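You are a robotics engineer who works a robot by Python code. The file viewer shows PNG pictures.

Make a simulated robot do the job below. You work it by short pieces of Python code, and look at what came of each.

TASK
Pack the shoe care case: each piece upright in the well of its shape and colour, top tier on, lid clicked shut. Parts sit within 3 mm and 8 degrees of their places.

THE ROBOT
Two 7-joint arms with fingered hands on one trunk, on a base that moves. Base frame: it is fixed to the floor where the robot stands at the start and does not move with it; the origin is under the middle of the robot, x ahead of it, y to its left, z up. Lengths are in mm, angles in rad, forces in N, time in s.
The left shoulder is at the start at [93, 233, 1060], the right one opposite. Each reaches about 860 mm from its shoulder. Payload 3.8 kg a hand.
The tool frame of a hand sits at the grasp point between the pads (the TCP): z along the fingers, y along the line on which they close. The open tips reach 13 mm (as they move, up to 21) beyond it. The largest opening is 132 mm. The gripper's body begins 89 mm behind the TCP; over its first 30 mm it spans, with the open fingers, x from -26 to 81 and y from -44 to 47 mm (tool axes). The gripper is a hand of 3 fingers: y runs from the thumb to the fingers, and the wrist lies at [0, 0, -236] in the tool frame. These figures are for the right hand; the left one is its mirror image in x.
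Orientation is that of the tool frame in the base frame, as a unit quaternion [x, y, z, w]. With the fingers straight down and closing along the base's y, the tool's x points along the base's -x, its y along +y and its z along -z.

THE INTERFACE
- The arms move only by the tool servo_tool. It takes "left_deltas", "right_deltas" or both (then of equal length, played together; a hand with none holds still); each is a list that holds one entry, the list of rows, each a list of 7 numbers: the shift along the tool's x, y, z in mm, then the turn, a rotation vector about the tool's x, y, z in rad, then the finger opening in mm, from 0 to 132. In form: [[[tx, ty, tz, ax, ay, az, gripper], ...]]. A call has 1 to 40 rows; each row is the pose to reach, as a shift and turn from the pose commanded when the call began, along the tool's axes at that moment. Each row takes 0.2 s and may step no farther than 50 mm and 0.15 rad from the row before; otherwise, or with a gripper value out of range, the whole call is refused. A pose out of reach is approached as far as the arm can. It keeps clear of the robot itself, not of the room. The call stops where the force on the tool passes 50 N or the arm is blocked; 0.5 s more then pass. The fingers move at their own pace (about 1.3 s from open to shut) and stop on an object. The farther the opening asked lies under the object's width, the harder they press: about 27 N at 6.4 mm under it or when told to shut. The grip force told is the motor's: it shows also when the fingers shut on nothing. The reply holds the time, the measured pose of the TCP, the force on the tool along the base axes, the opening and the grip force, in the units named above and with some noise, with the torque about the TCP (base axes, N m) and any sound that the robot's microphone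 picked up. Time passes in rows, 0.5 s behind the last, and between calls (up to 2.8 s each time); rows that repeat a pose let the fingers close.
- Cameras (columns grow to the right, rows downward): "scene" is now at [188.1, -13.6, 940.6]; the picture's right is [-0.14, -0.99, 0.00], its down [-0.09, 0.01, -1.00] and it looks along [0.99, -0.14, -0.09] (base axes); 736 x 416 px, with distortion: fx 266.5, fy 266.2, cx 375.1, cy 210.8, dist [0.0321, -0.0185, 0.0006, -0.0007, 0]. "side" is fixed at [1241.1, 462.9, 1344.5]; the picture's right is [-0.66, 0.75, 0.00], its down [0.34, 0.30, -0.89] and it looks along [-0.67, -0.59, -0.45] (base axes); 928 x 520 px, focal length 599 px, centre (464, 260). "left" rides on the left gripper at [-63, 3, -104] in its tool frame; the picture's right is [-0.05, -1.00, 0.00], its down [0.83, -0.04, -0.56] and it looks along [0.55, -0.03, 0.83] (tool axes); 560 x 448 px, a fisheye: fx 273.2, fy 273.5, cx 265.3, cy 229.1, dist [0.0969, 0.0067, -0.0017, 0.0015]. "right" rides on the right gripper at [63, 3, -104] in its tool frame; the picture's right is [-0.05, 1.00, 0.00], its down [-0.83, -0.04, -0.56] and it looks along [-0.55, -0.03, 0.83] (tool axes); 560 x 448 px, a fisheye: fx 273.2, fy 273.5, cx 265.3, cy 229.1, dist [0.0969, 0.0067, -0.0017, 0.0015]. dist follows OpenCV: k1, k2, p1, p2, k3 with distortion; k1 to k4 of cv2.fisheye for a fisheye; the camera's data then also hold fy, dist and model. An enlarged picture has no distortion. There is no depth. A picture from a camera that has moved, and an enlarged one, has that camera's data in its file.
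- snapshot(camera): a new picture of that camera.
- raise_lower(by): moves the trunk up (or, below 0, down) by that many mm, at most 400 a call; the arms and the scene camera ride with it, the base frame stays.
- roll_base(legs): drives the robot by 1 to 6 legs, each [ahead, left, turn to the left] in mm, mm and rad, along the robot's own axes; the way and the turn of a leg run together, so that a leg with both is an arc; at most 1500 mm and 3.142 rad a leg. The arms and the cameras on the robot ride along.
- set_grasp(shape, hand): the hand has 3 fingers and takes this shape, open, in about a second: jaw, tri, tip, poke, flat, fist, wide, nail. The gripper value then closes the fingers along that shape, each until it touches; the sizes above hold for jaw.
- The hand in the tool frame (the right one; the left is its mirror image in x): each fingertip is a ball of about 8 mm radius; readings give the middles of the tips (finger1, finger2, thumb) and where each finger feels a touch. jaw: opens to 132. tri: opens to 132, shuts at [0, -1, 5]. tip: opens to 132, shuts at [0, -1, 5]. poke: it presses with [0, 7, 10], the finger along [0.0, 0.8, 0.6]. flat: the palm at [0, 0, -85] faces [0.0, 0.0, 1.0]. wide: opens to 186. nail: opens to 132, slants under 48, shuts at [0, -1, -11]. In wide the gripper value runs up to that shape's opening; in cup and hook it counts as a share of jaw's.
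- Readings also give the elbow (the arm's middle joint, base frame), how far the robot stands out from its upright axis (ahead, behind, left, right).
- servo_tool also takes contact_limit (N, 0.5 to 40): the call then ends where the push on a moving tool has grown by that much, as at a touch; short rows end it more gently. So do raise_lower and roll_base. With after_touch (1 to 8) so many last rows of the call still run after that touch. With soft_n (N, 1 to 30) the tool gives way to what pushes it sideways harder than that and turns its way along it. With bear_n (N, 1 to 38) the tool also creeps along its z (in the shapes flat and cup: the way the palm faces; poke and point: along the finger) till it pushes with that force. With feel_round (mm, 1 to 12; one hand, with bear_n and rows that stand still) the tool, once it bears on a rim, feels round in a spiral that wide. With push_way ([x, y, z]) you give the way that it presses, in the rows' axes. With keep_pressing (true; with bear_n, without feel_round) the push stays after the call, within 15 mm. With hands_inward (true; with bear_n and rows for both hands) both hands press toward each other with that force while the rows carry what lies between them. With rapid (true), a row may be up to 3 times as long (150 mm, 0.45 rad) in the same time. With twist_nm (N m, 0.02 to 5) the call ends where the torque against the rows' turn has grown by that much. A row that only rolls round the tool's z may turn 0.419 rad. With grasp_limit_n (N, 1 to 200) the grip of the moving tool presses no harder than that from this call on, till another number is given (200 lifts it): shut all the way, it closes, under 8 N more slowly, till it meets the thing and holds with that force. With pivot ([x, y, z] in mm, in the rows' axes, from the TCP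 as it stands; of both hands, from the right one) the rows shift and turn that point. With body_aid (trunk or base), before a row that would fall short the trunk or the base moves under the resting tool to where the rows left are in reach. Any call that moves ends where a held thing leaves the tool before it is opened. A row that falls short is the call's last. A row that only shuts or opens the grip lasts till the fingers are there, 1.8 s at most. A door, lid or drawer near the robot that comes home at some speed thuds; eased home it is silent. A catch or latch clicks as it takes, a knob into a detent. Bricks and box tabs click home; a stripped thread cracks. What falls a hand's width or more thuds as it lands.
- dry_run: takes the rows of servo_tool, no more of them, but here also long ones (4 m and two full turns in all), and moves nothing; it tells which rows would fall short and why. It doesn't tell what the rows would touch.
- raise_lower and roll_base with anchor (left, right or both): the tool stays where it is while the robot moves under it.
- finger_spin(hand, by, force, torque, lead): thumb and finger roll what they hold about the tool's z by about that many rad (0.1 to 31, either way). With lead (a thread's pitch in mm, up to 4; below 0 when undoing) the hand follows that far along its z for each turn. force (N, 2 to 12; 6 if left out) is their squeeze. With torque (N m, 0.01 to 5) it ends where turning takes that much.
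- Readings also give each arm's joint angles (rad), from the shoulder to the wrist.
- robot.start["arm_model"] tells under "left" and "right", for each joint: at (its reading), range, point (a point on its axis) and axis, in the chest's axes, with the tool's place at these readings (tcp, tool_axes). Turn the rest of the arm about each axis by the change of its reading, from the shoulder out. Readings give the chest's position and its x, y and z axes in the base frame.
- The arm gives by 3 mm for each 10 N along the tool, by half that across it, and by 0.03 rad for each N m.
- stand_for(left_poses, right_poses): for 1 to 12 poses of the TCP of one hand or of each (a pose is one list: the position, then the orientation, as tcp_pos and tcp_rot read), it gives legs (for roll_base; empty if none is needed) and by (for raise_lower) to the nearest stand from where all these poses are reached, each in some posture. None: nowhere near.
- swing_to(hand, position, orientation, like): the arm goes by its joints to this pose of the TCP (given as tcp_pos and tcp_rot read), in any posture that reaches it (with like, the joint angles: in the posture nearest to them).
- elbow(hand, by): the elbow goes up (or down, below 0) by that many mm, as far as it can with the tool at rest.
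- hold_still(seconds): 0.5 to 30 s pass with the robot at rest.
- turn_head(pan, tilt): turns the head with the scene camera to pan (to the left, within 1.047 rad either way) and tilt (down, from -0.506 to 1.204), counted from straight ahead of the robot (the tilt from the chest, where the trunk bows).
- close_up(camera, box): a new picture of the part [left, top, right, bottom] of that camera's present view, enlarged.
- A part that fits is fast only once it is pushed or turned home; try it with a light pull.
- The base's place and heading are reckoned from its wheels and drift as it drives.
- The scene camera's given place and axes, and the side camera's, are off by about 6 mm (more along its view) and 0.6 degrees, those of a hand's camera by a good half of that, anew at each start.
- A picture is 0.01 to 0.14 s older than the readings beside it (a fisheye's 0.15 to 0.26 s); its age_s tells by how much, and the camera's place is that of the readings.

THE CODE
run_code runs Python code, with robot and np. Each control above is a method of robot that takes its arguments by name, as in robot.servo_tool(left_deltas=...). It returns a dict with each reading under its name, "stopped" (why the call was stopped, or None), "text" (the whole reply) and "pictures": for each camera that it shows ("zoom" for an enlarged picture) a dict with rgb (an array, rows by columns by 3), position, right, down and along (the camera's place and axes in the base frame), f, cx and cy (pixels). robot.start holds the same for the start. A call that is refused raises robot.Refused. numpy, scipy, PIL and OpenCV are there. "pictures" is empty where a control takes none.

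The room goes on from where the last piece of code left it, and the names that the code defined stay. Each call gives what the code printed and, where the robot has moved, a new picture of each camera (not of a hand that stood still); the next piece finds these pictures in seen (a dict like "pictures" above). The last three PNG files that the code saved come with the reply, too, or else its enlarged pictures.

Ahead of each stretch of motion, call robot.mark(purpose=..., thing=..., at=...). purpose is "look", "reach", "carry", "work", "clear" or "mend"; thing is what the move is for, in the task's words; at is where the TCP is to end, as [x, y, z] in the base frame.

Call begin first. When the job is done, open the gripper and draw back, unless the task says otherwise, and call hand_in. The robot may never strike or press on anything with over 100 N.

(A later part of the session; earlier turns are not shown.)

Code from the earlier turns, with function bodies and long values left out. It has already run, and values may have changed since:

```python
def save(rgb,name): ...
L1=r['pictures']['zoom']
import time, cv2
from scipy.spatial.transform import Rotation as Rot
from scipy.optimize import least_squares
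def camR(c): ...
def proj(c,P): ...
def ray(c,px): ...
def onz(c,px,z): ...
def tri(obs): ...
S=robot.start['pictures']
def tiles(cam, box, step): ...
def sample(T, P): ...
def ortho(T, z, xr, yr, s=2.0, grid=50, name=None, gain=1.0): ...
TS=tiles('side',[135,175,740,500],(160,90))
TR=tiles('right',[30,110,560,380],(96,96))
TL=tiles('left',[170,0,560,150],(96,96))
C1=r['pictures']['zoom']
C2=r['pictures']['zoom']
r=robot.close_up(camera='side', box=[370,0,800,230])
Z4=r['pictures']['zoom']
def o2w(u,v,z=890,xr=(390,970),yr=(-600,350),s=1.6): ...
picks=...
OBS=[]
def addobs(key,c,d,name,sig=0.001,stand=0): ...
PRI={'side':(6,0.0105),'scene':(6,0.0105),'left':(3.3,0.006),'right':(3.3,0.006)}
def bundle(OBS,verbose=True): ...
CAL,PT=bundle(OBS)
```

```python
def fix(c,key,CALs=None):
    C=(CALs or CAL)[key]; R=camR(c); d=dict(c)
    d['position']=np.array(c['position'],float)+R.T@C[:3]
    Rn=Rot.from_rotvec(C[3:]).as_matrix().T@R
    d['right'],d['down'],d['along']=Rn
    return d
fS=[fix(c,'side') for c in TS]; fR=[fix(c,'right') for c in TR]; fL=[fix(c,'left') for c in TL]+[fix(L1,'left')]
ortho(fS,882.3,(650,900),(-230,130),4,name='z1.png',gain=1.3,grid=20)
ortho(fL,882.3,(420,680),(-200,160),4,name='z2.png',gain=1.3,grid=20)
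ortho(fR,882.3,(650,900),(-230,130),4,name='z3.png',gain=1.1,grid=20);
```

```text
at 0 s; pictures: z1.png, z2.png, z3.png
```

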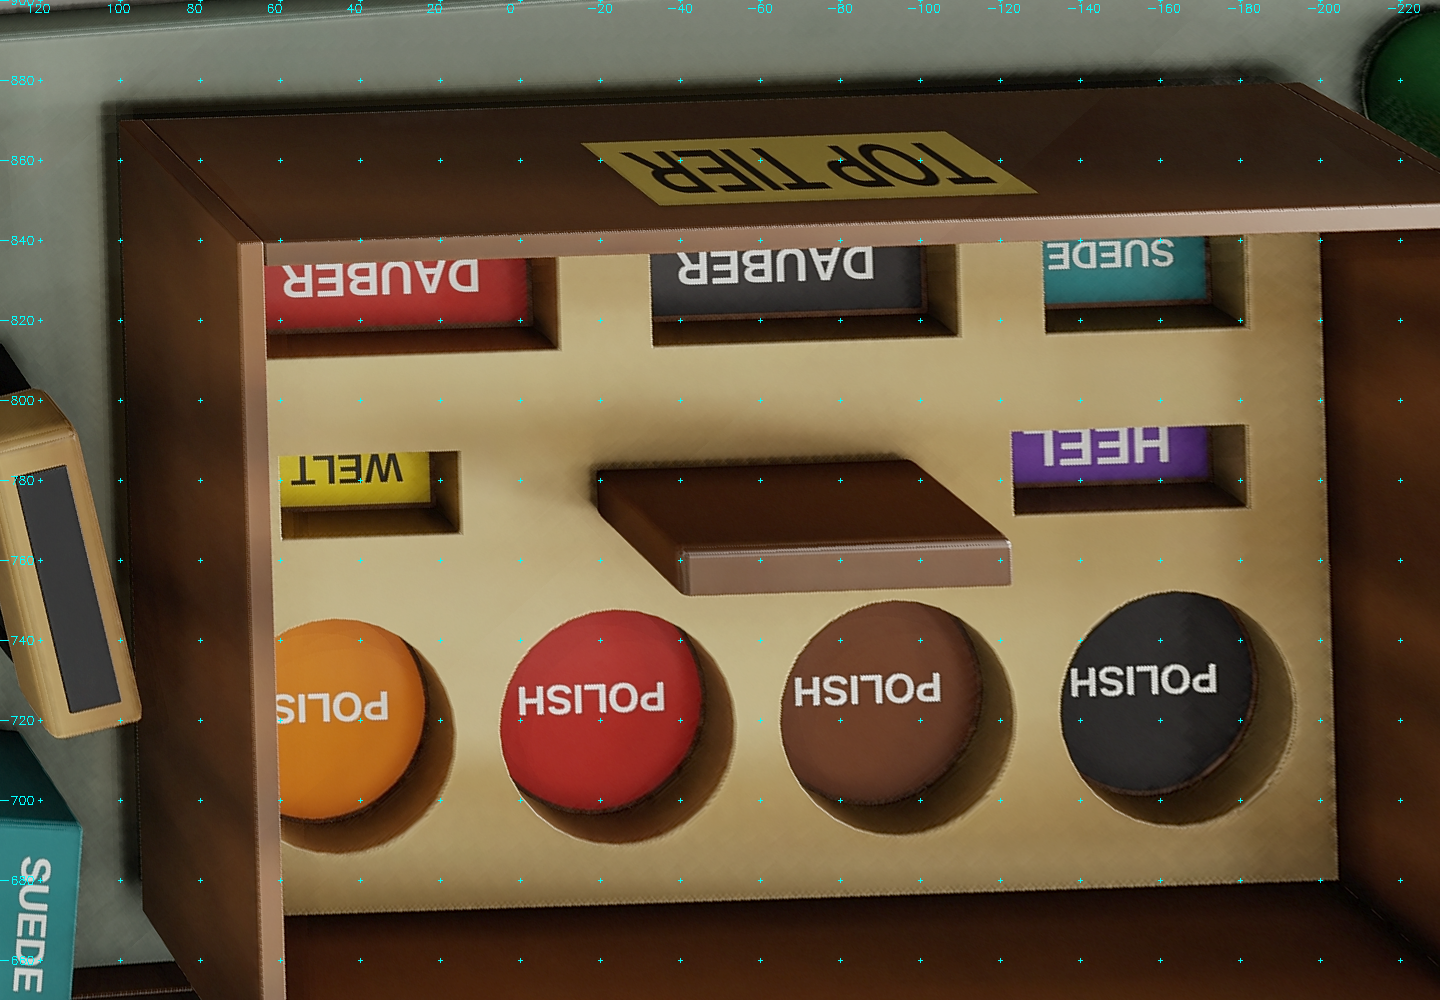

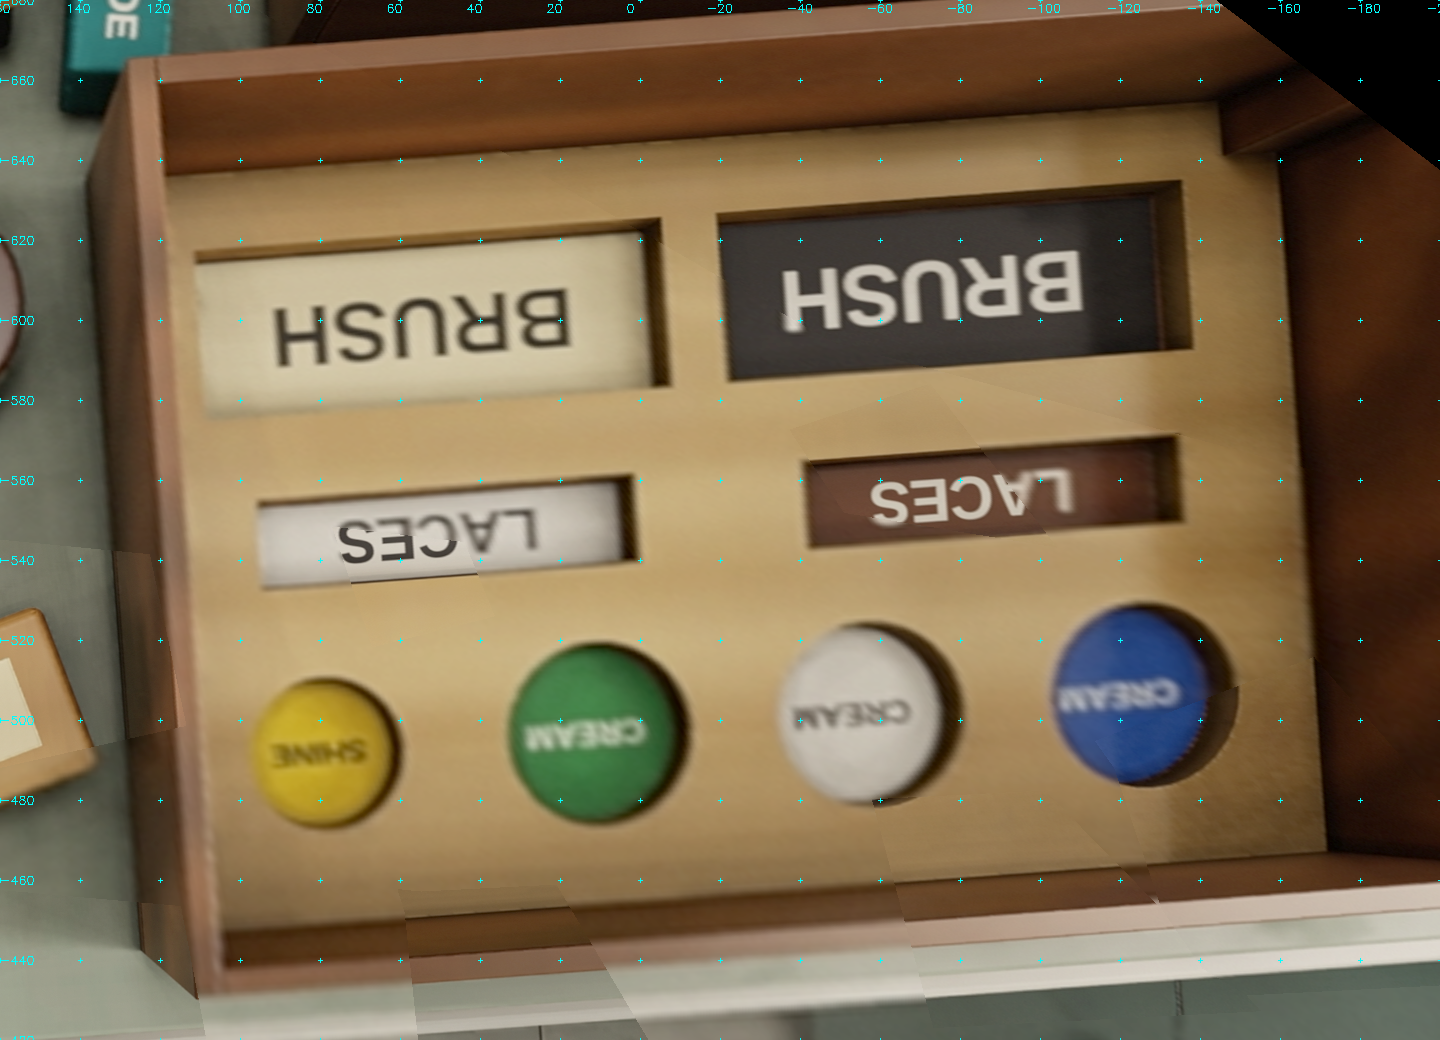

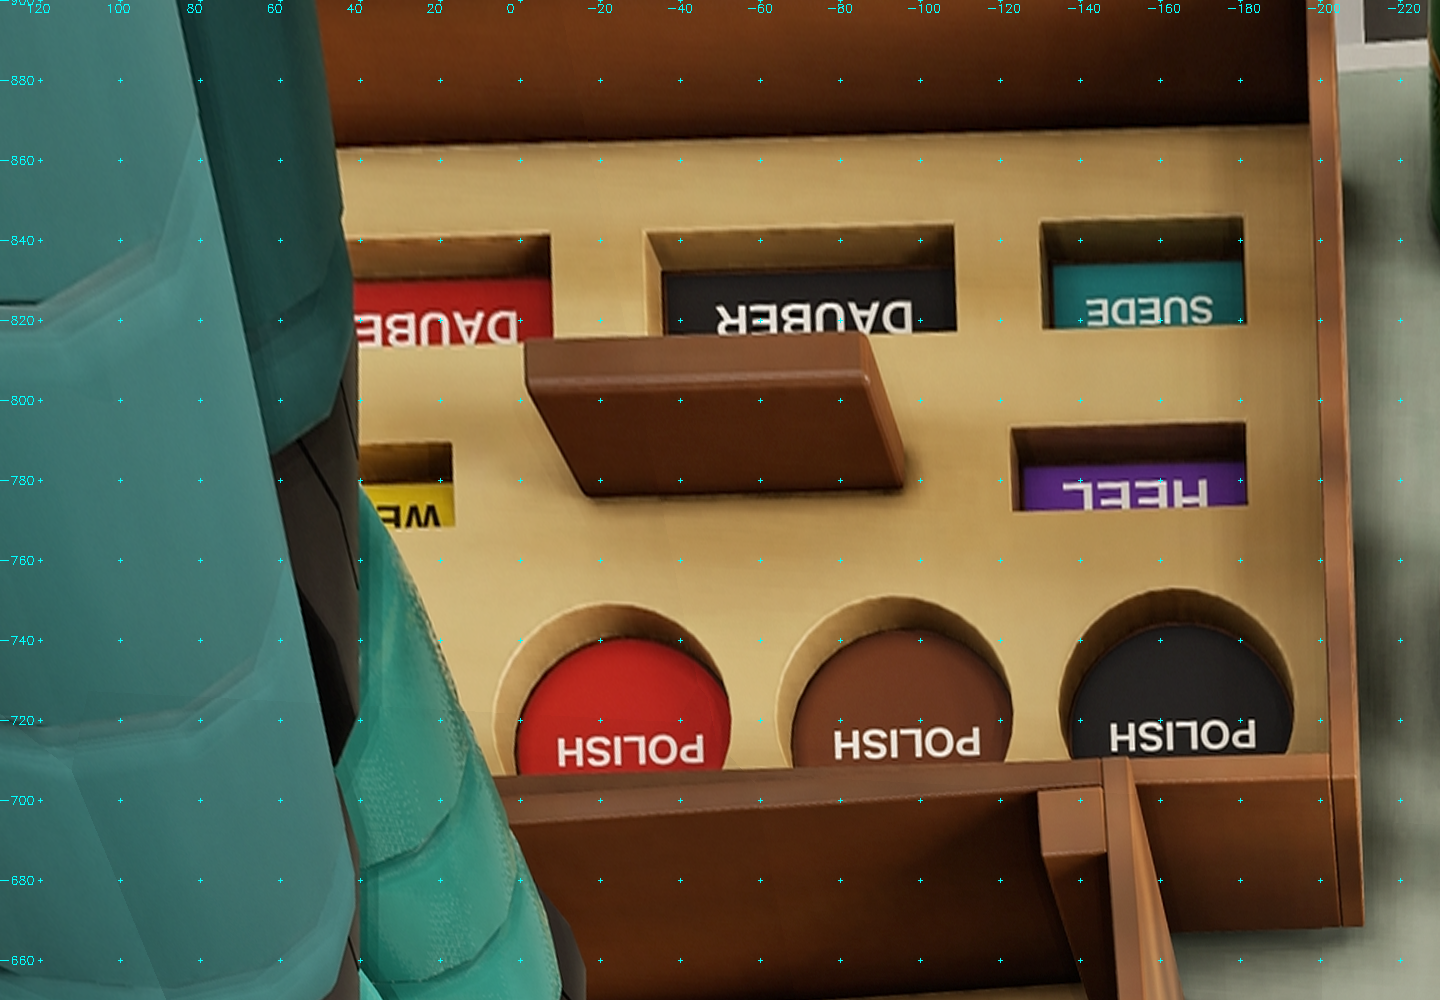

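```python
r=robot.close_up(camera='left', box=[200,120,440,400]); save(r['pictures']['zoom']['rgb'],'z1.png'); L2=r['pictures']['zoom']
r=robot.close_up(camera='side', box=[540,60,900,380]); save(r['pictures']['zoom']['rgb'],'z2.png'); Z5=r['pictures']['zoom']
def qdown(psi):
    # tool z down; psi=0: tool y along +y (start pose); psi = turn about base z
    return (Rot.from_euler('z',psi,degrees=True)*Rot.from_quat([0,1,0,0])).as_quat()
def pose(x,y,z,psi): return [float(x),float(y),float(z)]+[float(a) for a in qdown(psi)]
RP=[pose(878,-483,905,0),pose(770,-520,895,0),pose(501,-498,905,0),pose(492,78,905,0),pose(827,30,900,90),pose(506,-126,905,0),pose(827,30,980,90)]
LP=[pose(865,185,890,-90),pose(487,198,905,-90),pose(832,-156,900,-90),pose(557,-88,900,-90),pose(832,-156,980,-90)]
for a in (dict(right_poses=RP),dict(left_poses=LP),dict(right_poses=RP,left_poses=LP)):
    r=robot.stand_for(**a); print(r['text'] if r else r)
```

```text
legs: None
by: None
legs: [[75.0, -75.0, 0.0], [0.0, 0.0, -1.047]]
by: 0.0
legs: None
by: None
at 0 s; pictures: scene, side, z1.png, z2.png
```

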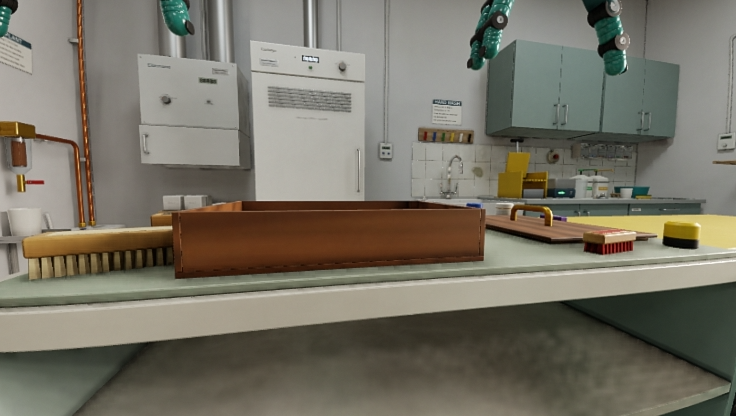

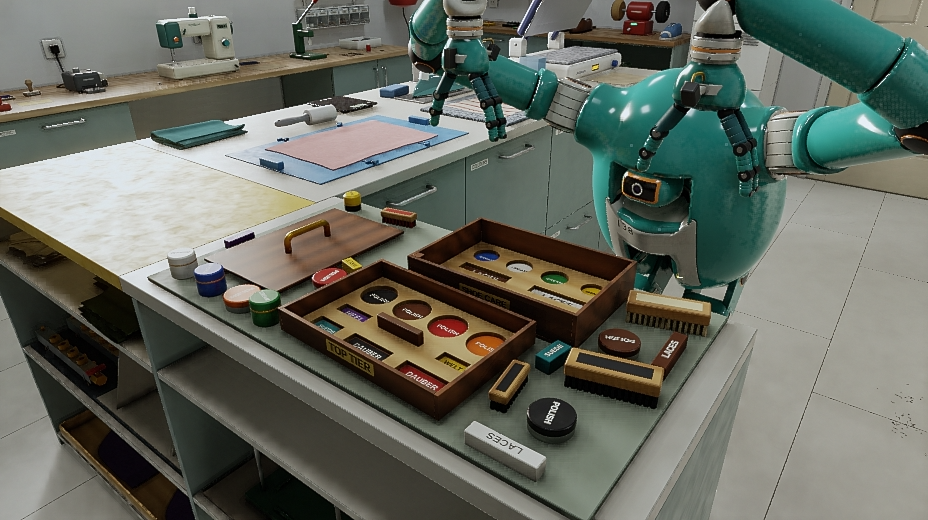

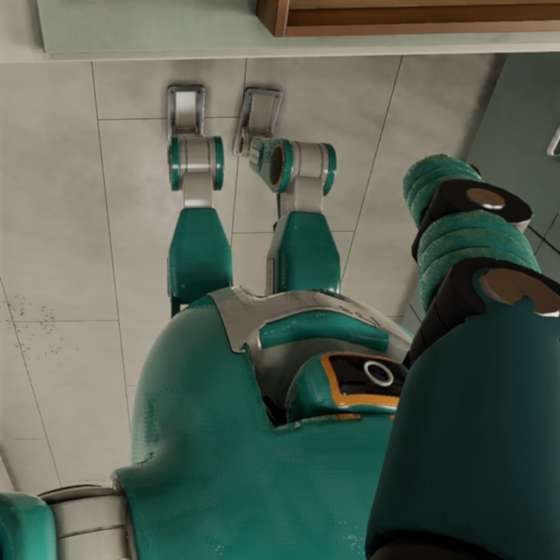

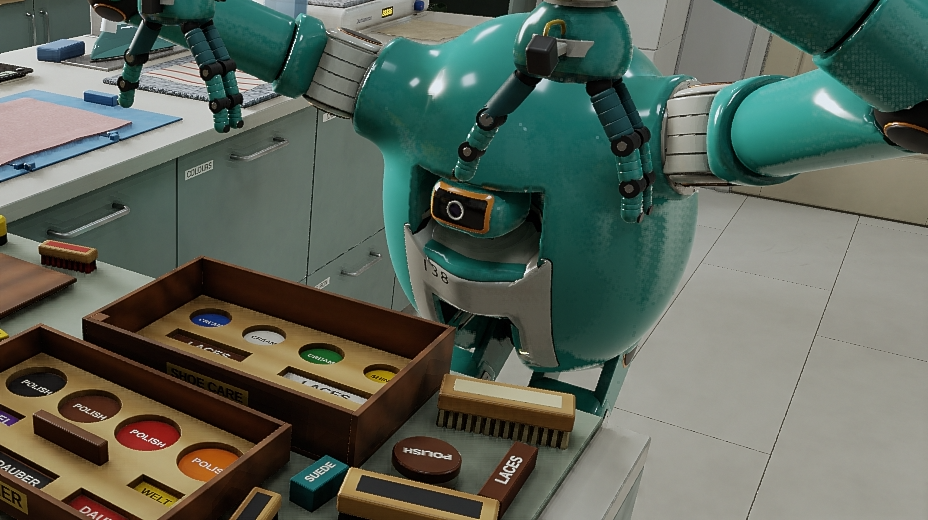

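```python
AM=robot.start['arm_model']
def rotm(ax,a):
    x,y,z=ax; c=np.cos(a); s=np.sin(a); C=1-c
    return np.array([[c+x*x*C,x*y*C-z*s,x*z*C+y*s],[y*x*C+z*s,c+y*y*C,y*z*C-x*s],[z*x*C-y*s,z*y*C+x*s,c+z*z*C]])
MOD={}
for h in AM:
    m=AM[h]; ax=np.array(m['axis']); ax/=np.linalg.norm(ax,axis=1,keepdims=True)
    u,s_,vt=np.linalg.svd(np.array(m['tool_axes']).T)
    MOD[h]=dict(at=np.array(m['at']),rng=np.array(m['range']),pt=np.array(m['point']),ax=ax,tcp=np.array(m['tcp']),R=u@vt)
def fk(h,q,chest):
    m=MOD[h]; R=chest[1].copy(); t=chest[0].copy(); pts=[];axs=[]
    for i in range(7):
        p=R@m['pt'][i]+t; a=R@m['ax'][i]; pts.append(p); axs.append(a)
        Q=rotm(a,q[i]-m['at'][i]); R=Q@R; t=Q@(t-p)+p
    return R@m['tcp']+t, R@m['R'], np.array(pts), np.array(axs)
def chest_of(r): return (np.array(r['chest position'],float), np.array(r['chest axes'],float).T)
CH0=chest_of(robot.start)
for h in MOD:
    p,R,pts,_=fk(h,robot.start[h+'_joint angles'],CH0); print(p,R.round(3).tolist()); print(pts)
def ik(h,p,R,q0,chest,it=120,margin=0.03):
    m=MOD[h]; q=np.array(q0,float); lo=m['rng'][:,0]+margin; hi=m['rng'][:,1]-margin; q=np.clip(q,lo,hi)
    for k in range(it):
        P,Rr,pts,axs=fk(h,q,chest)
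        e=np.r_[p-P,300*Rot.from_matrix(R@Rr.T).as_rotvec()]
        if np.linalg.norm(e)<0.2: break
        J=np.r_[np.cross(axs,P-pts).T,300*axs.T]
        n=np.linalg.norm(e); e2=e*min(1,60/n)
        free=np.ones(7,bool)
        for _ in range(3):
            Jf=J*free; dq=Jf.T@np.linalg.solve(Jf@Jf.T+100*np.eye(6),e2)
            bad=((q+dq<lo)&(q<=lo+1e-6))|((q+dq>hi)&(q>=hi-1e-6))
            if not (bad&free).any(): break
            free&=~bad
        q=np.clip(q+dq,lo,hi)
    return q,np.linalg.norm(e)
def Rdown(psi): return Rot.from_quat(qdown(psi)).as_matrix()
def chest_at(x,y,yaw=0,ch=CH0):
    Q=rotm([0,0,1],yaw); return (Q@ch[0]+np.array([x,y,0]),Q@ch[1])
# wrist reach
for h in MOD:
    best=0
    for e in np.linspace(0.035,2.5,60):
        q=MOD[h]['at'].copy(); q[3]=e; P,R,pts,_=fk(h,q,CH0); best=max(best,np.linalg.norm(P-236*R[:,2]-pts[1]))
    print(h,best)
for p in RP:
    print(p[:3],robot.stand_for(right_poses=[p])['text'].replace('\n',' '))
print(onz(fix(L2,'left'),np.array([[185,86],[265,88]]),20), onz(fix(L2,'left'),np.array([[200,137],[305,141]]),450))
```

```text
[ 440.2  182.1 1082.5] [[-1.0, -0.001, -0.001], [-0.001, 1.0, 0.001], [0.001, 0.001, -1.0]]
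[[  65.2  173.2 1039.9]
 [  94.2  232.2 1060.8]
 [ 160.4  295.5 1092. ]
 [ 328.2  421.7 1179.8]
 [ 379.5  354.6 1232.8]
 [ 440.4  181.9 1318.9]
 [ 440.3  181.9 1263.9]]
[ 446.2 -231.1 1082.9] [[-1.0, 0.0, -0.0], [0.0, 1.0, 0.001], [0.0, 0.001, -1.0]]
[[  65.2 -174.6 1039.9]
 [  94.2 -233.5 1061. ]
 [ 151.4 -305.1 1092.2]
 [ 301.  -452.5 1179.9]
 [ 361.5 -393.5 1233. ]
 [ 446.3 -231.2 1319.3]
 [ 446.2 -231.2 1264.3]]
left 622.6289777863828
right 622.7238819805694
[878.0, -483.0, 905.0] legs: [[75.0, -300.0, 0.0], [0.0, 0.0, 1.047]] by: 0.0
[770.0, -520.0, 895.0] legs: [[75.0, -300.0, 0.0], [0.0, 0.0, 0.524]] by: 0.0
[501.0, -498.0, 905.0] legs: [] by: 0.0
[492.0, 78.0, 905.0] legs: [[0.0, 75.0, 0.0]] by: 0.0
[827.0, 30.0, 900.0] legs: [[75.0, 75.0, 0.0], [0.0, 0.0, 1.047]] by: 0.0
[506.0, -126.0, 905.0] legs: [] by: 0.0
[827.0, 30.0, 980.0] legs: [[75.0, 75.0, 0.0], [0.0, 0.0, 1.047]] by: 0.0
[[ 107.7  105.3   20. ]
 [ 113.1 -104.3   20. ]] [[161.4 101.5 450. ]
 [163.3 -84.8 450. ]]
at 0 s; pictures: scene, side
```

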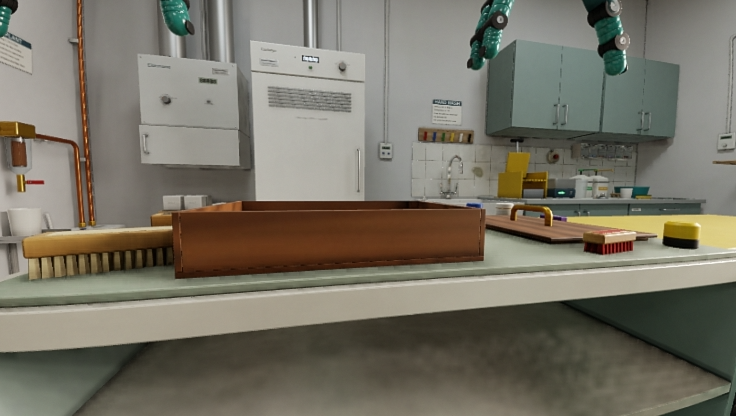

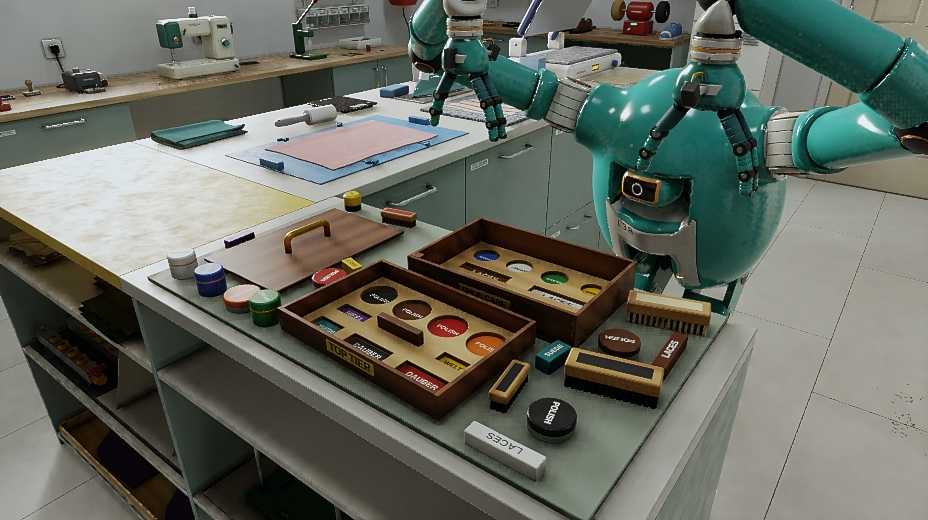

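```python
ortho(fS,890,(530,900),(90,290),4,name='z1.png',gain=1.4,grid=20)
ortho(fR,891,(640,920),(-560,-200),4,name='z2.png',gain=1.1,grid=20)
ortho(fS,888,(640,920),(-560,-200),4,name='z3.png',gain=1.1,grid=20);
print(tri([(fix(L2,'left'),(352,318)),(fix(Z5,'side'),(436,270))]), tri([(fix(L2,'left'),(378,373)),(fix(Z5,'side'),(455,210))]), tri([(fix(L2,'left'),(212,293)),(fix(Z5,'side'),(556,365))]))
print(onz(fix(L2,'left'),np.array([[20,62],[540,53]]),862))
```

```text
(array([131.1, -45.5, 837. ]), [3.4, 3.4]) (array([176.6, -13.9, 941.9]), [0.2, 0.2]) (array([ 30.9,  91.8, 704.3]), [3.1, 3.1])
[[399.9 281.  862. ]
 [424.6 -80.8 862. ]]
at 0 s; pictures: z1.png, z2.png, z3.png
```

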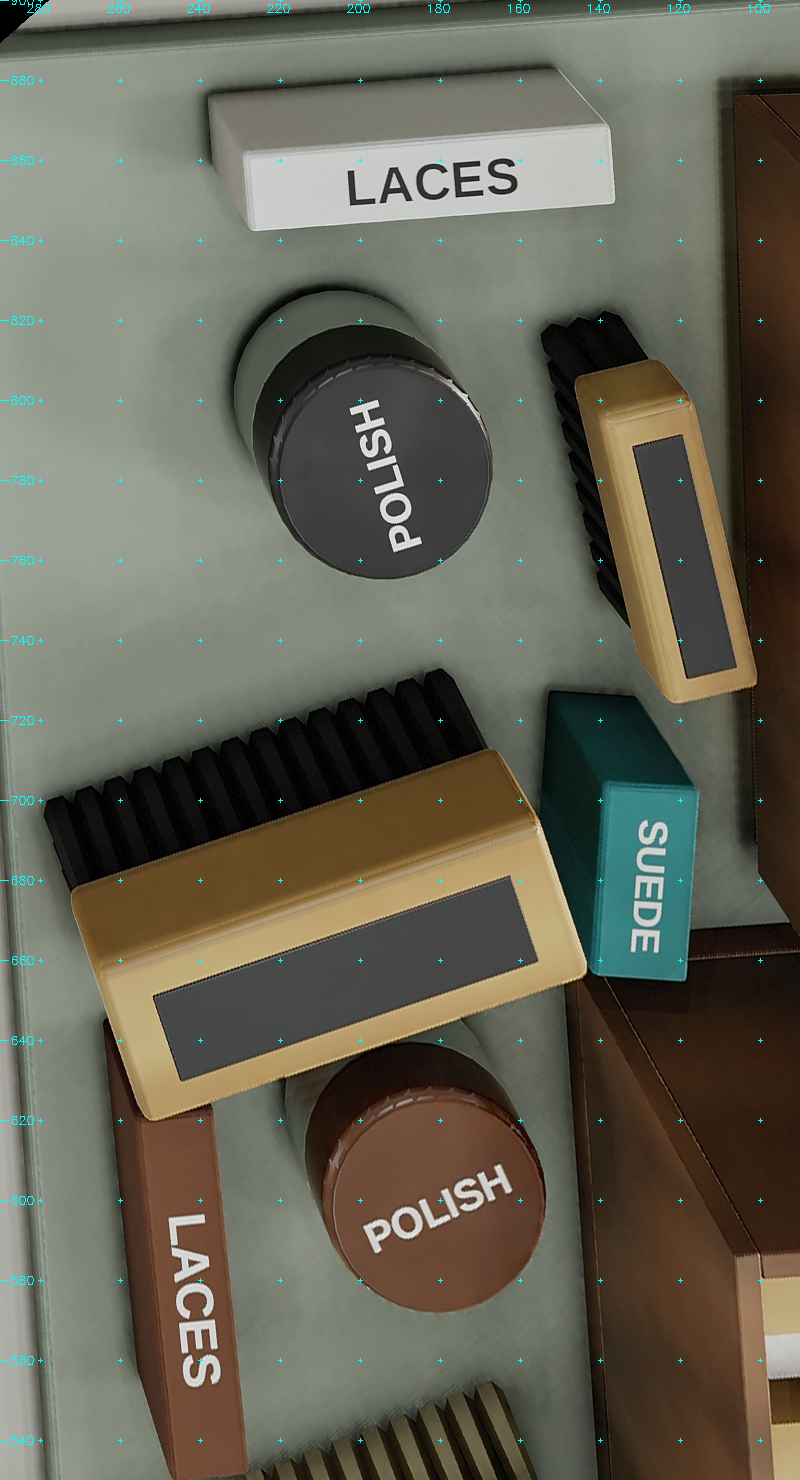

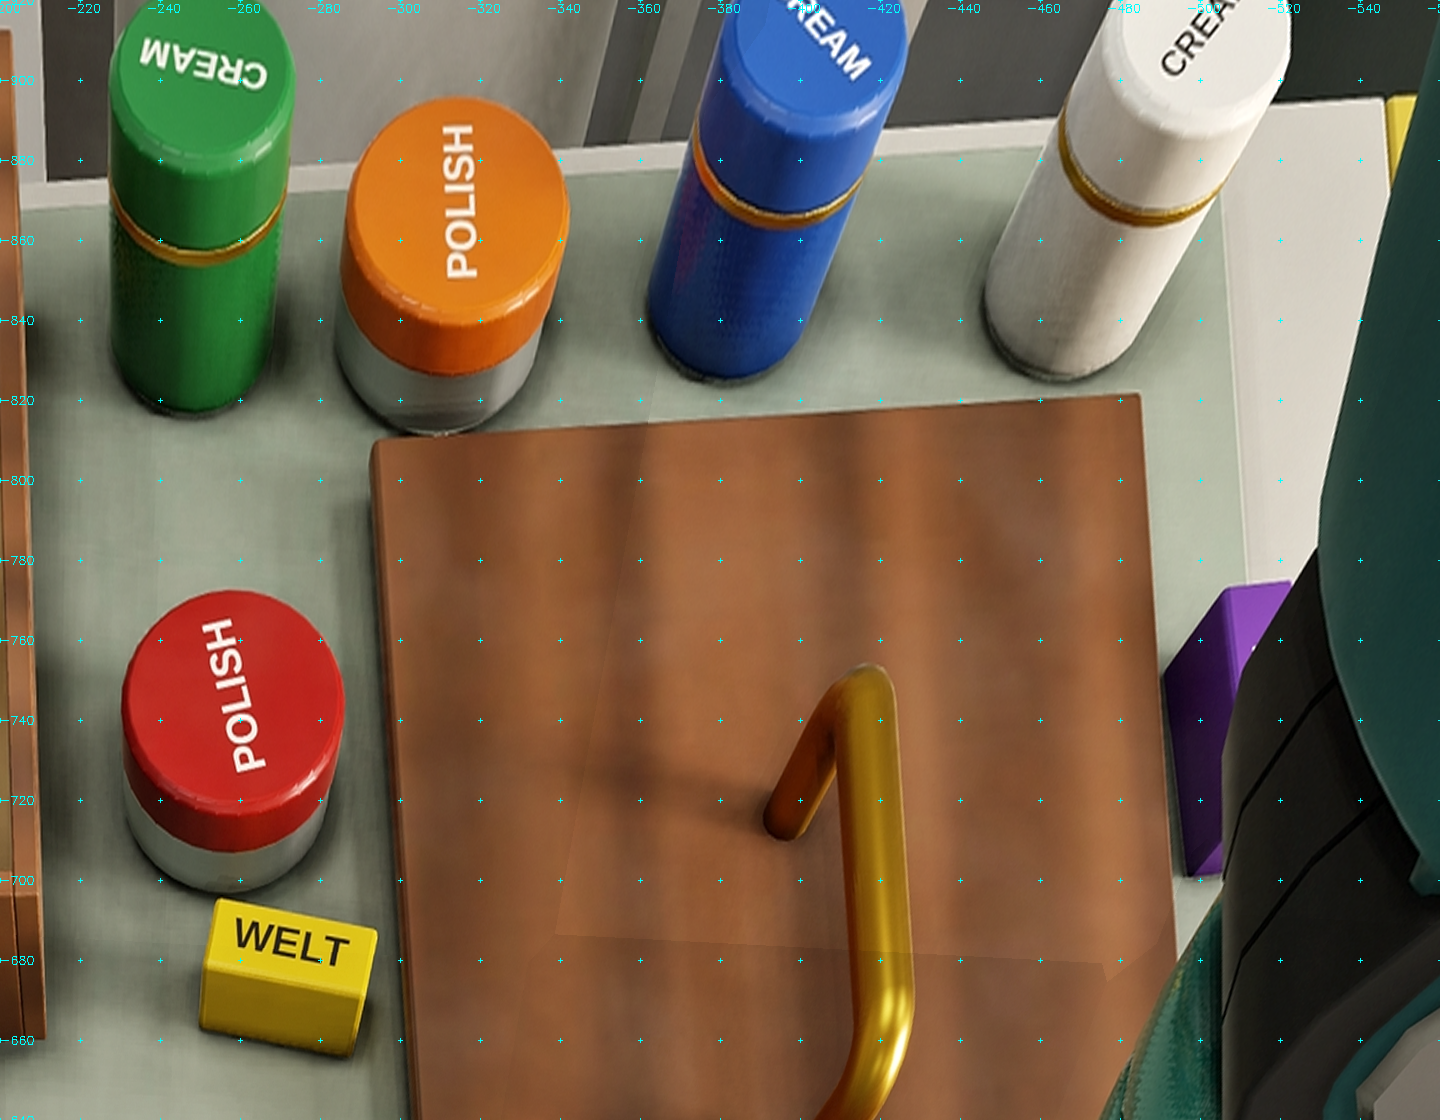

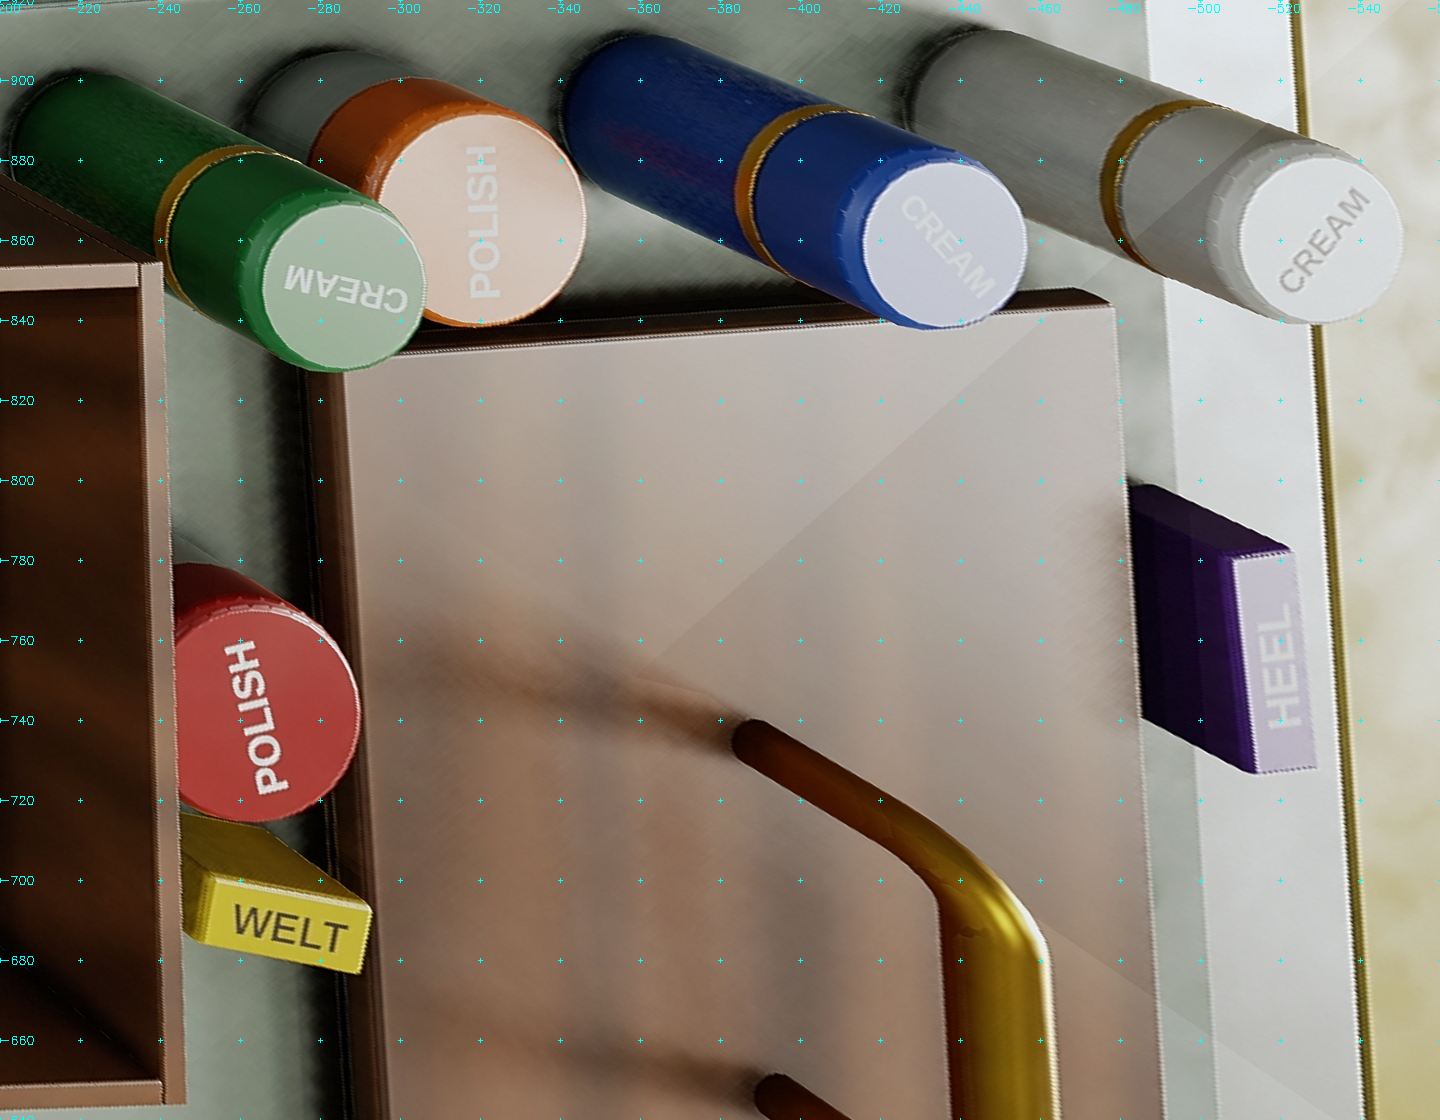

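```python
TASK={'left':{'wlace':(852,180,880,94),'wlaceW':(547,46,886,94),'blace':(575,238,880,4),'blaceW':(556,-88,886,94),'cbrush':(487,198,895,110),'cbrushW':(600,52,900,94),
 'bbrush':(675,212,895,109),'bbrushW':(609,-78,900,94),'brpol':(600,180,880,-20),'brpolW':(721,-95,886,-55),'blpol':(783,194,880,-50),'blpolW':(723,-165,886,-50),
 'bdaub':(765,122,885,12),'bdaubW':(829,-70,890,92),'suede':(682,130,880,0),'suedeW':(832,-156,886,92)},
 'right':{'rdaub':(489,-368,885,105),'rdaubW':(826,30,890,92),'shine':(501,-498,895,90),'shineW':(492,78,900,94),'welt':(686,-272,880,81),'weltW':(778,37,886,92),
 'heel':(755,-515,880,185),'heelW':(783,-152,886,92),'green':(867,-249,900,90),'greenW':(496,9,905,94),'white':(878,-483,900,90),'whiteW':(501,-58,905,94),'blue':(877,-393,900,90),'blueW':(506,-126,905,94),
 'red':(745,-259,880,230),'redW':(718,-24,886,235),'orange':(868,-314,880,230),'orangeW':(716,45,886,230),'tier':(782,-57,890,92),'tierW':(562,-20,945,94),'lid':(683,-405,900,184),'lidW':(551,-21,995,94)}}
def best_ik(h,p,R,ch,seeds=None):
    m=MOD[h]; best=None
    if seeds is None:
        seeds=[np.array([a,b,c,1.2,d,1.6,0.0]) for a,b,c,d in [(2.2,1.2,-1,-1),(1.8,0.8,-1.2,-0.8),(2.2,0.5,-1.5,-0.5)]]
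    for q0 in seeds:
        q0=q0.copy(); 
        for q7 in (0,1.5,-1.5):
            q0[6]=q7; q,e=ik(h,np.array(p,float),R,q0,ch,it=60,margin=0.06)
            if best is None or e<best[1]: best=(q,e)
            if e<1: return q,e
    return best
def test_stand(h,st,names=None,dz=(0,75)):
    ch=chest_at(st[0],st[1],np.radians(st[2])); out={}
    for n,t in TASK[h].items():
        if names and n not in names: continue
        es=[best_ik(h,(t[0],t[1],t[2]+d),Rdown(t[3]),ch) for d in dz]
        out[n]=(round(max(e for q,e in es)),round(min(q[3] for q,e in es),2),round(max(q[3] for q,e in es),2))
    return out
t0=time.time()
for st in [(170,-60,-20),(150,-80,-15),(190,-100,-10),(190,-140,0)]: print(st,test_stand('left',st))
for st in [(170,-130,25),(190,-100,10),(170,-150,15)]: print(st,test_stand('right',st))
print(time.time()-t0)
```

```text
(170, -60, -20) {'wlace': (0, np.float64(1.28), np.float64(1.36)), 'wlaceW': (19, np.float64(2.45), np.float64(2.45)), 'blace': (0, np.float64(2.35), np.float64(2.44)), 'blaceW': (0, np.float64(2.2), np.float64(2.29)), 'cbrush': (67, np.float64(2.45), np.float64(2.45)), 'cbrushW': (0, np.float64(2.29), np.float64(2.39)), 'bbrush': (0, np.float64(2.03), np.float64(2.12)), 'bbrushW': (0, np.float64(2.06), np.float64(2.15)), 'brpol': (0, np.float64(2.33), np.float64(2.42)), 'brpolW': (0, np.float64(1.65), np.float64(1.73)), 'blpol': (0, np.float64(1.62), np.float64(1.7)), 'blpolW': (0, np.float64(1.46), np.float64(1.54)), 'bdaub': (0, np.float64(1.72), np.float64(1.8)), 'bdaubW': (0, np.float64(1.19), np.float64(1.28)), 'suede': (0, np.float64(2.06), np.float64(2.14)), 'suedeW': (0, np.float64(0.89), np.float64(1.0))}
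(150, -80, -15) {'wlace': (0, np.float64(1.03), np.float64(1.12)), 'wlaceW': (0, np.float64(2.36), np.float64(2.45)), 'blace': (0, np.float64(2.23), np.float64(2.31)), 'blaceW': (0, np.float64(2.12), np.float64(2.2)), 'cbrush': (36, np.float64(2.45), np.float64(2.45)), 'cbrushW': (0, np.float64(2.17), np.float64(2.27)), 'bbrush': (0, np.float64(1.89), np.float64(1.97)), 'bbrushW': (0, np.float64(1.96), np.float64(2.05)), 'brpol': (0, np.float64(2.2), np.float64(2.29)), 'brpolW': (0, np.float64(1.51), np.float64(1.59)), 'blpol': (0, np.float64(1.44), np.float64(1.52)), 'blpolW': (0, np.float64(1.31), np.float64(1.4)), 'bdaub': (0, np.float64(1.55), np.float64(1.63)), 'bdaubW': (0, np.float64(0.95), np.float64(1.06)), 'suede': (0, np.float64(1.92), np.float64(2.0)), 'suedeW': (0, np.float64(0.54), np.float64(0.72))}
(190, -100, -10) {'wlace': (0, np.float64(1.17), np.float64(1.26)), 'wlaceW': (13, np.float64(2.44), np.float64(2.45)), 'blace': (0, np.float64(2.28), np.float64(2.37)), 'blaceW': (0, np.float64(2.2), np.float64(2.28)), 'cbrush': (33, np.float64(2.45), np.float64(2.45)), 'cbrushW': (0, np.float64(2.25), np.float64(2.35)), 'bbrush': (0, np.float64(1.96), np.float64(2.05)), 'bbrushW': (0, np.float64(2.04), np.float64(2.13)), 'brpol': (0, np.float64(2.27), np.float64(2.36)), 'brpolW': (0, np.float64(1.62), np.float64(1.7)), 'blpol': (0, np.float64(1.54), np.float64(1.62)), 'blpolW': (0, np.float64(1.44), np.float64(1.52)), 'bdaub': (0, np.float64(1.66), np.float64(1.73)), 'bdaubW': (0, np.float64(1.13), np.float64(1.22)), 'suede': (0, np.float64(2.01), np.float64(2.08)), 'suedeW': (0, np.float64(0.83), np.float64(0.95))}
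(190, -140, 0) {'wlace': (0, np.float64(0.85), np.float64(0.96)), 'wlaceW': (0, np.float64(2.33), np.float64(2.42)), 'blace': (0, np.float64(2.13), np.float64(2.21)), 'blaceW': (0, np.float64(2.13), np.float64(2.21)), 'cbrush': (10, np.float64(2.43), np.float64(2.45)), 'cbrushW': (0, np.float64(2.13), np.float64(2.23)), 'bbrush': (0, np.float64(1.79), np.float64(1.88)), 'bbrushW': (0, np.float64(1.96), np.float64(2.04)), 'brpol': (0, np.float64(2.12), np.float64(2.2)), 'brpolW': (0, np.float64(1.5), np.float64(1.58)), 'blpol': (0, np.float64(1.32), np.float64(1.4)), 'blpolW': (0, np.float64(1.32), np.float64(1.4)), 'bdaub': (0, np.float64(1.46), np.float64(1.54)), 'bdaubW': (0, np.float64(0.89), np.float64(1.0)), 'suede': (0, np.float64(1.85), np.float64(1.92)), 'suedeW': (0, np.float64(0.48), np.float64(0.68))}
(170, -130, 25) {'rdaub': (83, np.float64(2.45), np.float64(2.45)), 'rdaubW': (0, np.float64(0.8), np.float64(0.93)), 'shine': (93, np.float64(2.34), np.float64(2.45)), 'shineW': (0, np.float64(1.81), np.float64(1.89)), 'welt': (0, np.float64(2.11), np.float64(2.19)), 'weltW': (0, np.float64(1.1), np.float64(1.19)), 'heel': (0, np.float64(1.61), np.float64(1.69)), 'heelW': (0, np.float64(1.6), np.float64(1.68)), 'green': (0, np.float64(1.25), np.float64(1.35)), 'greenW': (0, np.float64(2.04), np.float64(2.14)), 'white': (0, np.float64(0.98), np.float64(1.1)), 'whiteW': (0, np.float64(2.24), np.float64(2.35)), 'blue': (0, np.float64(1.15), np.float64(1.26)), 'blueW': (12, np.float64(2.41), np.float64(2.45)), 'red': (0, np.float64(1.87), np.float64(1.94)), 'redW': (0, np.float64(1.58), np.float64(1.66)), 'orange': (0, np.float64(1.29), np.float64(1.37)), 'orangeW': (0, np.float64(1.36), np.float64(1.44)), 'tier': (0, np.float64(1.4), np.float64(1.48)), 'tierW': (0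, np.float64(1.94), np.float64(2.06)), 'lid': (0, np.float64(2.03), np.float64(2.13)), 'lidW': (0, np.float64(1.85), np.float64(2.01))}
(190, -100, 10) {'rdaub': (39, np.float64(2.45), np.float64(2.45)), 'rdaubW': (2, np.float64(0.19), np.float64(0.56)), 'shine': (24, np.float64(2.35), np.float64(2.45)), 'shineW': (0, np.float64(1.72), np.float64(1.8)), 'welt': (0, np.float64(1.99), np.float64(2.06)), 'weltW': (0, np.float64(0.84), np.float64(0.96)), 'heel': (0, np.float64(1.5), np.float64(1.57)), 'heelW': (0, np.float64(1.44), np.float64(1.52)), 'green': (0, np.float64(1.04), np.float64(1.15)), 'greenW': (0, np.float64(1.96), np.float64(2.04)), 'white': (0, np.float64(0.74), np.float64(0.9)), 'whiteW': (0, np.float64(2.15), np.float64(2.25)), 'blue': (0, np.float64(0.94), np.float64(1.07)), 'blueW': (0, np.float64(2.32), np.float64(2.42)), 'red': (0, np.float64(1.74), np.float64(1.81)), 'redW': (0, np.float64(1.42), np.float64(1.5)), 'orange': (0, np.float64(1.09), np.float64(1.18)), 'orangeW': (0, np.float64(1.17), np.float64(1.26)), 'tier': (0, np.float64(1.21), np.float64(1.3)), 'tierW': (0, np.float64(1.83), np.float64(1.95)), 'lid': (0, np.float64(1.93), np.float64(2.02)), 'lidW': (0, np.float64(1.75), np.float64(1.91))}
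(170, -150, 15) {'rdaub': (42, np.float64(2.45), np.float64(2.45)), 'rdaubW': (69, np.float64(0.09), np.float64(0.48)), 'shine': (21, np.float64(2.43), np.float64(2.45)), 'shineW': (0, np.float64(1.55), np.float64(1.63)), 'welt': (0, np.float64(1.96), np.float64(2.03)), 'weltW': (0, np.float64(0.52), np.float64(0.7)), 'heel': (0, np.float64(1.56), np.float64(1.64)), 'heelW': (0, np.float64(1.35), np.float64(1.43)), 'green': (0, np.float64(0.98), np.float64(1.1)), 'greenW': (0, np.float64(1.82), np.float64(1.91)), 'white': (0, np.float64(0.83), np.float64(0.97)), 'whiteW': (0, np.float64(2.04), np.float64(2.13)), 'blue': (0, np.float64(0.96), np.float64(1.08)), 'blueW': (0, np.float64(2.22), np.float64(2.32)), 'red': (0, np.float64(1.7), np.float64(1.77)), 'redW': (0, np.float64(1.28), np.float64(1.37)), 'orange': (0, np.float64(1.07), np.float64(1.16)), 'orangeW': (0, np.float64(0.98), np.float64(1.08)), 'tier': (0, np.float64(1.07), np.float64(1.17)), 'tierW': (0, np.float64(1.71), np.float64(1.83)), 'lid': (0, np.float64(1.95), np.float64(2.04)), 'lidW': (0, np.float64(1.63), np.float64(1.78))}
10.771149158477783
at 0 s; pictures: none, as the robot has not moved
```

```python
def show(o): return {k:(v[0],float(v[1]),float(v[2])) for k,v in o.items()}
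for st in [(185,-110,12),(180,-100,14),(200,-120,8),(190,-110,16)]: print(st,show(test_stand('right',st,['rdaubW','shine','white','blueW','weltW'])))
for st in [(150,-80,-15),(170,-100,-12),(160,-100,-8),(150,-100,-5),(190,-140,-3),(190,-170,0)]:
    print(st,show(test_stand('right',st,['shine','shineW','rdaub','lid','lidW'])),'\n    ',show(test_stand('left',st,['wlace','cbrush','wlaceW','suedeW','bdaubW','tierW'])))
def to_here(p,st):
    Q=rotm([0,0,1],-np.radians(st[2])); v=Q@(np.array(p[:3],float)-[st[0],st[1],0]); return pose(v[0],v[1],v[2],p[3]-st[2])
for st in [(150,-80,-15),(170,-100,-12),(150,-100,-5)]:
    print(st,[ (n,robot.stand_for(right_poses=[to_here(TASK['right'][n],st)])['text'].replace('\n',' ')) for n in ('shineW','lidW')])
    print(st,[ (n,robot.stand_for(left_poses=[to_here(TASK['left'][n],st)])['text'].replace('\n',' ')) for n in ('cbrush','wlaceW','suedeW','blaceW')])
```

```text
(185, -110, 12) {'rdaubW': (2, 0.19, 0.54), 'shine': (33, 2.36, 2.45), 'weltW': (0, 0.83, 0.95), 'white': (0, 0.79, 0.93), 'blueW': (0, 2.31, 2.42)}
(180, -100, 14) {'rdaubW': (0, 0.5, 0.7), 'shine': (44, 2.31, 2.45), 'weltW': (0, 0.93, 1.04), 'white': (0, 0.76, 0.91), 'blueW': (0, 2.35, 2.45)}
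(200, -120, 8) {'rdaubW': (13, 0.19, 0.48), 'shine': (14, 2.4, 2.45), 'weltW': (0, 0.7, 0.84), 'white': (0, 0.84, 0.98), 'blueW': (0, 2.26, 2.37)}
(190, -110, 16) {'rdaubW': (0, 0.67, 0.83), 'shine': (56, 2.35, 2.45), 'weltW': (0, 1.02, 1.12), 'white': (0, 0.93, 1.06), 'blueW': (4, 2.37, 2.45)}
(150, -80, -15) {'rdaub': (0, 2.18, 2.27), 'shine': (0, 1.98, 2.06), 'shineW': (0, 1.28, 1.37), 'lid': (0, 1.3, 1.39), 'lidW': (0, 1.24, 1.41)} 
     {'wlace': (0, 1.03, 1.12), 'wlaceW': (0, 2.36, 2.45), 'cbrush': (36, 2.45, 2.45), 'bdaubW': (0, 0.95, 1.06), 'suedeW': (0, 0.54, 0.72)}
(170, -100, -12) {'rdaub': (0, 2.3, 2.39), 'shine': (0, 2.12, 2.21), 'shineW': (0, 1.31, 1.39), 'lid': (0, 1.49, 1.58), 'lidW': (0, 1.31, 1.48)} 
     {'wlace': (0, 1.08, 1.18), 'wlaceW': (4, 2.4, 2.45), 'cbrush': (39, 2.45, 2.45), 'bdaubW': (0, 1.05, 1.15), 'suedeW': (0, 0.73, 0.87)}
(160, -100, -8) {'rdaub': (0, 2.32, 2.41), 'shine': (0, 2.13, 2.22), 'shineW': (0, 1.34, 1.43), 'lid': (0, 1.52, 1.61), 'lidW': (0, 1.35, 1.52)} 
     {'wlace': (0, 0.89, 1.0), 'wlaceW': (0, 2.32, 2.41), 'cbrush': (20, 2.45, 2.45), 'bdaubW': (0, 0.83, 0.95), 'suedeW': (2, 0.19, 0.53)}
(150, -100, -5) {'rdaub': (0, 2.33, 2.42), 'shine': (0, 2.13, 2.23), 'shineW': (0, 1.37, 1.46), 'lid': (0, 1.53, 1.62), 'lidW': (0, 1.37, 1.54)} 
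     {'wlace': (0, 0.67, 0.81), 'wlaceW': (0, 2.24, 2.33), 'cbrush': (4, 2.41, 2.45), 'bdaubW': (0, 0.54, 0.73), 'suedeW': (64, 0.09, 0.09)}
(190, -140, -3) {'rdaub': (26, 2.45, 2.45), 'shine': (0, 2.34, 2.44), 'shineW': (0, 1.32, 1.41), 'lid': (0, 1.77, 1.85), 'lidW': (0, 1.4, 1.56)} 
     {'wlace': (0, 0.95, 1.05), 'wlaceW': (0, 2.37, 2.45), 'cbrush': (19, 2.45, 2.45), 'bdaubW': (0, 1.0, 1.1), 'suedeW': (0, 0.69, 0.83)}
(190, -170, 0) {'rdaub': (34, 2.45, 2.45), 'shine': (2, 2.41, 2.45), 'shineW': (0, 1.21, 1.3), 'lid': (0, 1.82, 1.91), 'lidW': (0, 1.33, 1.5)} 
     {'wlace': (0, 0.8, 0.92), 'wlaceW': (0, 2.34, 2.43), 'cbrush': (1, 2.38, 2.45), 'bdaubW': (0, 0.96, 1.06), 'suedeW': (0, 0.67, 0.81)}
(150, -80, -15) [('shineW', 'legs: [[0.0, 75.0, 0.0]] by: 0.0'), ('lidW', 'legs: [[75.0, 0.0, 0.0]] by: 0.0')]
(150, -80, -15) [('cbrush', 'legs: [] by: -100.0'), ('wlaceW', 'legs: [] by: 0.0'), ('suedeW', 'legs: [[75.0, 0.0, 0.0], [0.0, 0.0, -0.262]] by: 0.0'), ('blaceW', 'legs: [] by: 0.0')]
(170, -100, -12) [('shineW', 'legs: [[0.0, 75.0, 0.0]] by: 0.0'), ('lidW', 'legs: [] by: 0.0')]
(170, -100, -12) [('cbrush', 'legs: [] by: -100.0'), ('wlaceW', 'legs: [] by: 0.0'), ('suedeW', 'legs: [[75.0, -75.0, 0.0]] by: 0.0'), ('blaceW', 'legs: [] by: 0.0')]
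(150, -100, -5) [('shineW', 'legs: [] by: 0.0'), ('lidW', 'legs: [] by: 0.0')]
(150, -100, -5) [('cbrush', 'legs: [] by: 0.0'), ('wlaceW', 'legs: [] by: 0.0'), ('suedeW', 'legs: [[75.0, -75.0, 0.0], [0.0, 0.0, -0.262]] by: 0.0'), ('blaceW', 'legs: [] by: 0.0')]
at 0 s; pictures: scene, side
```

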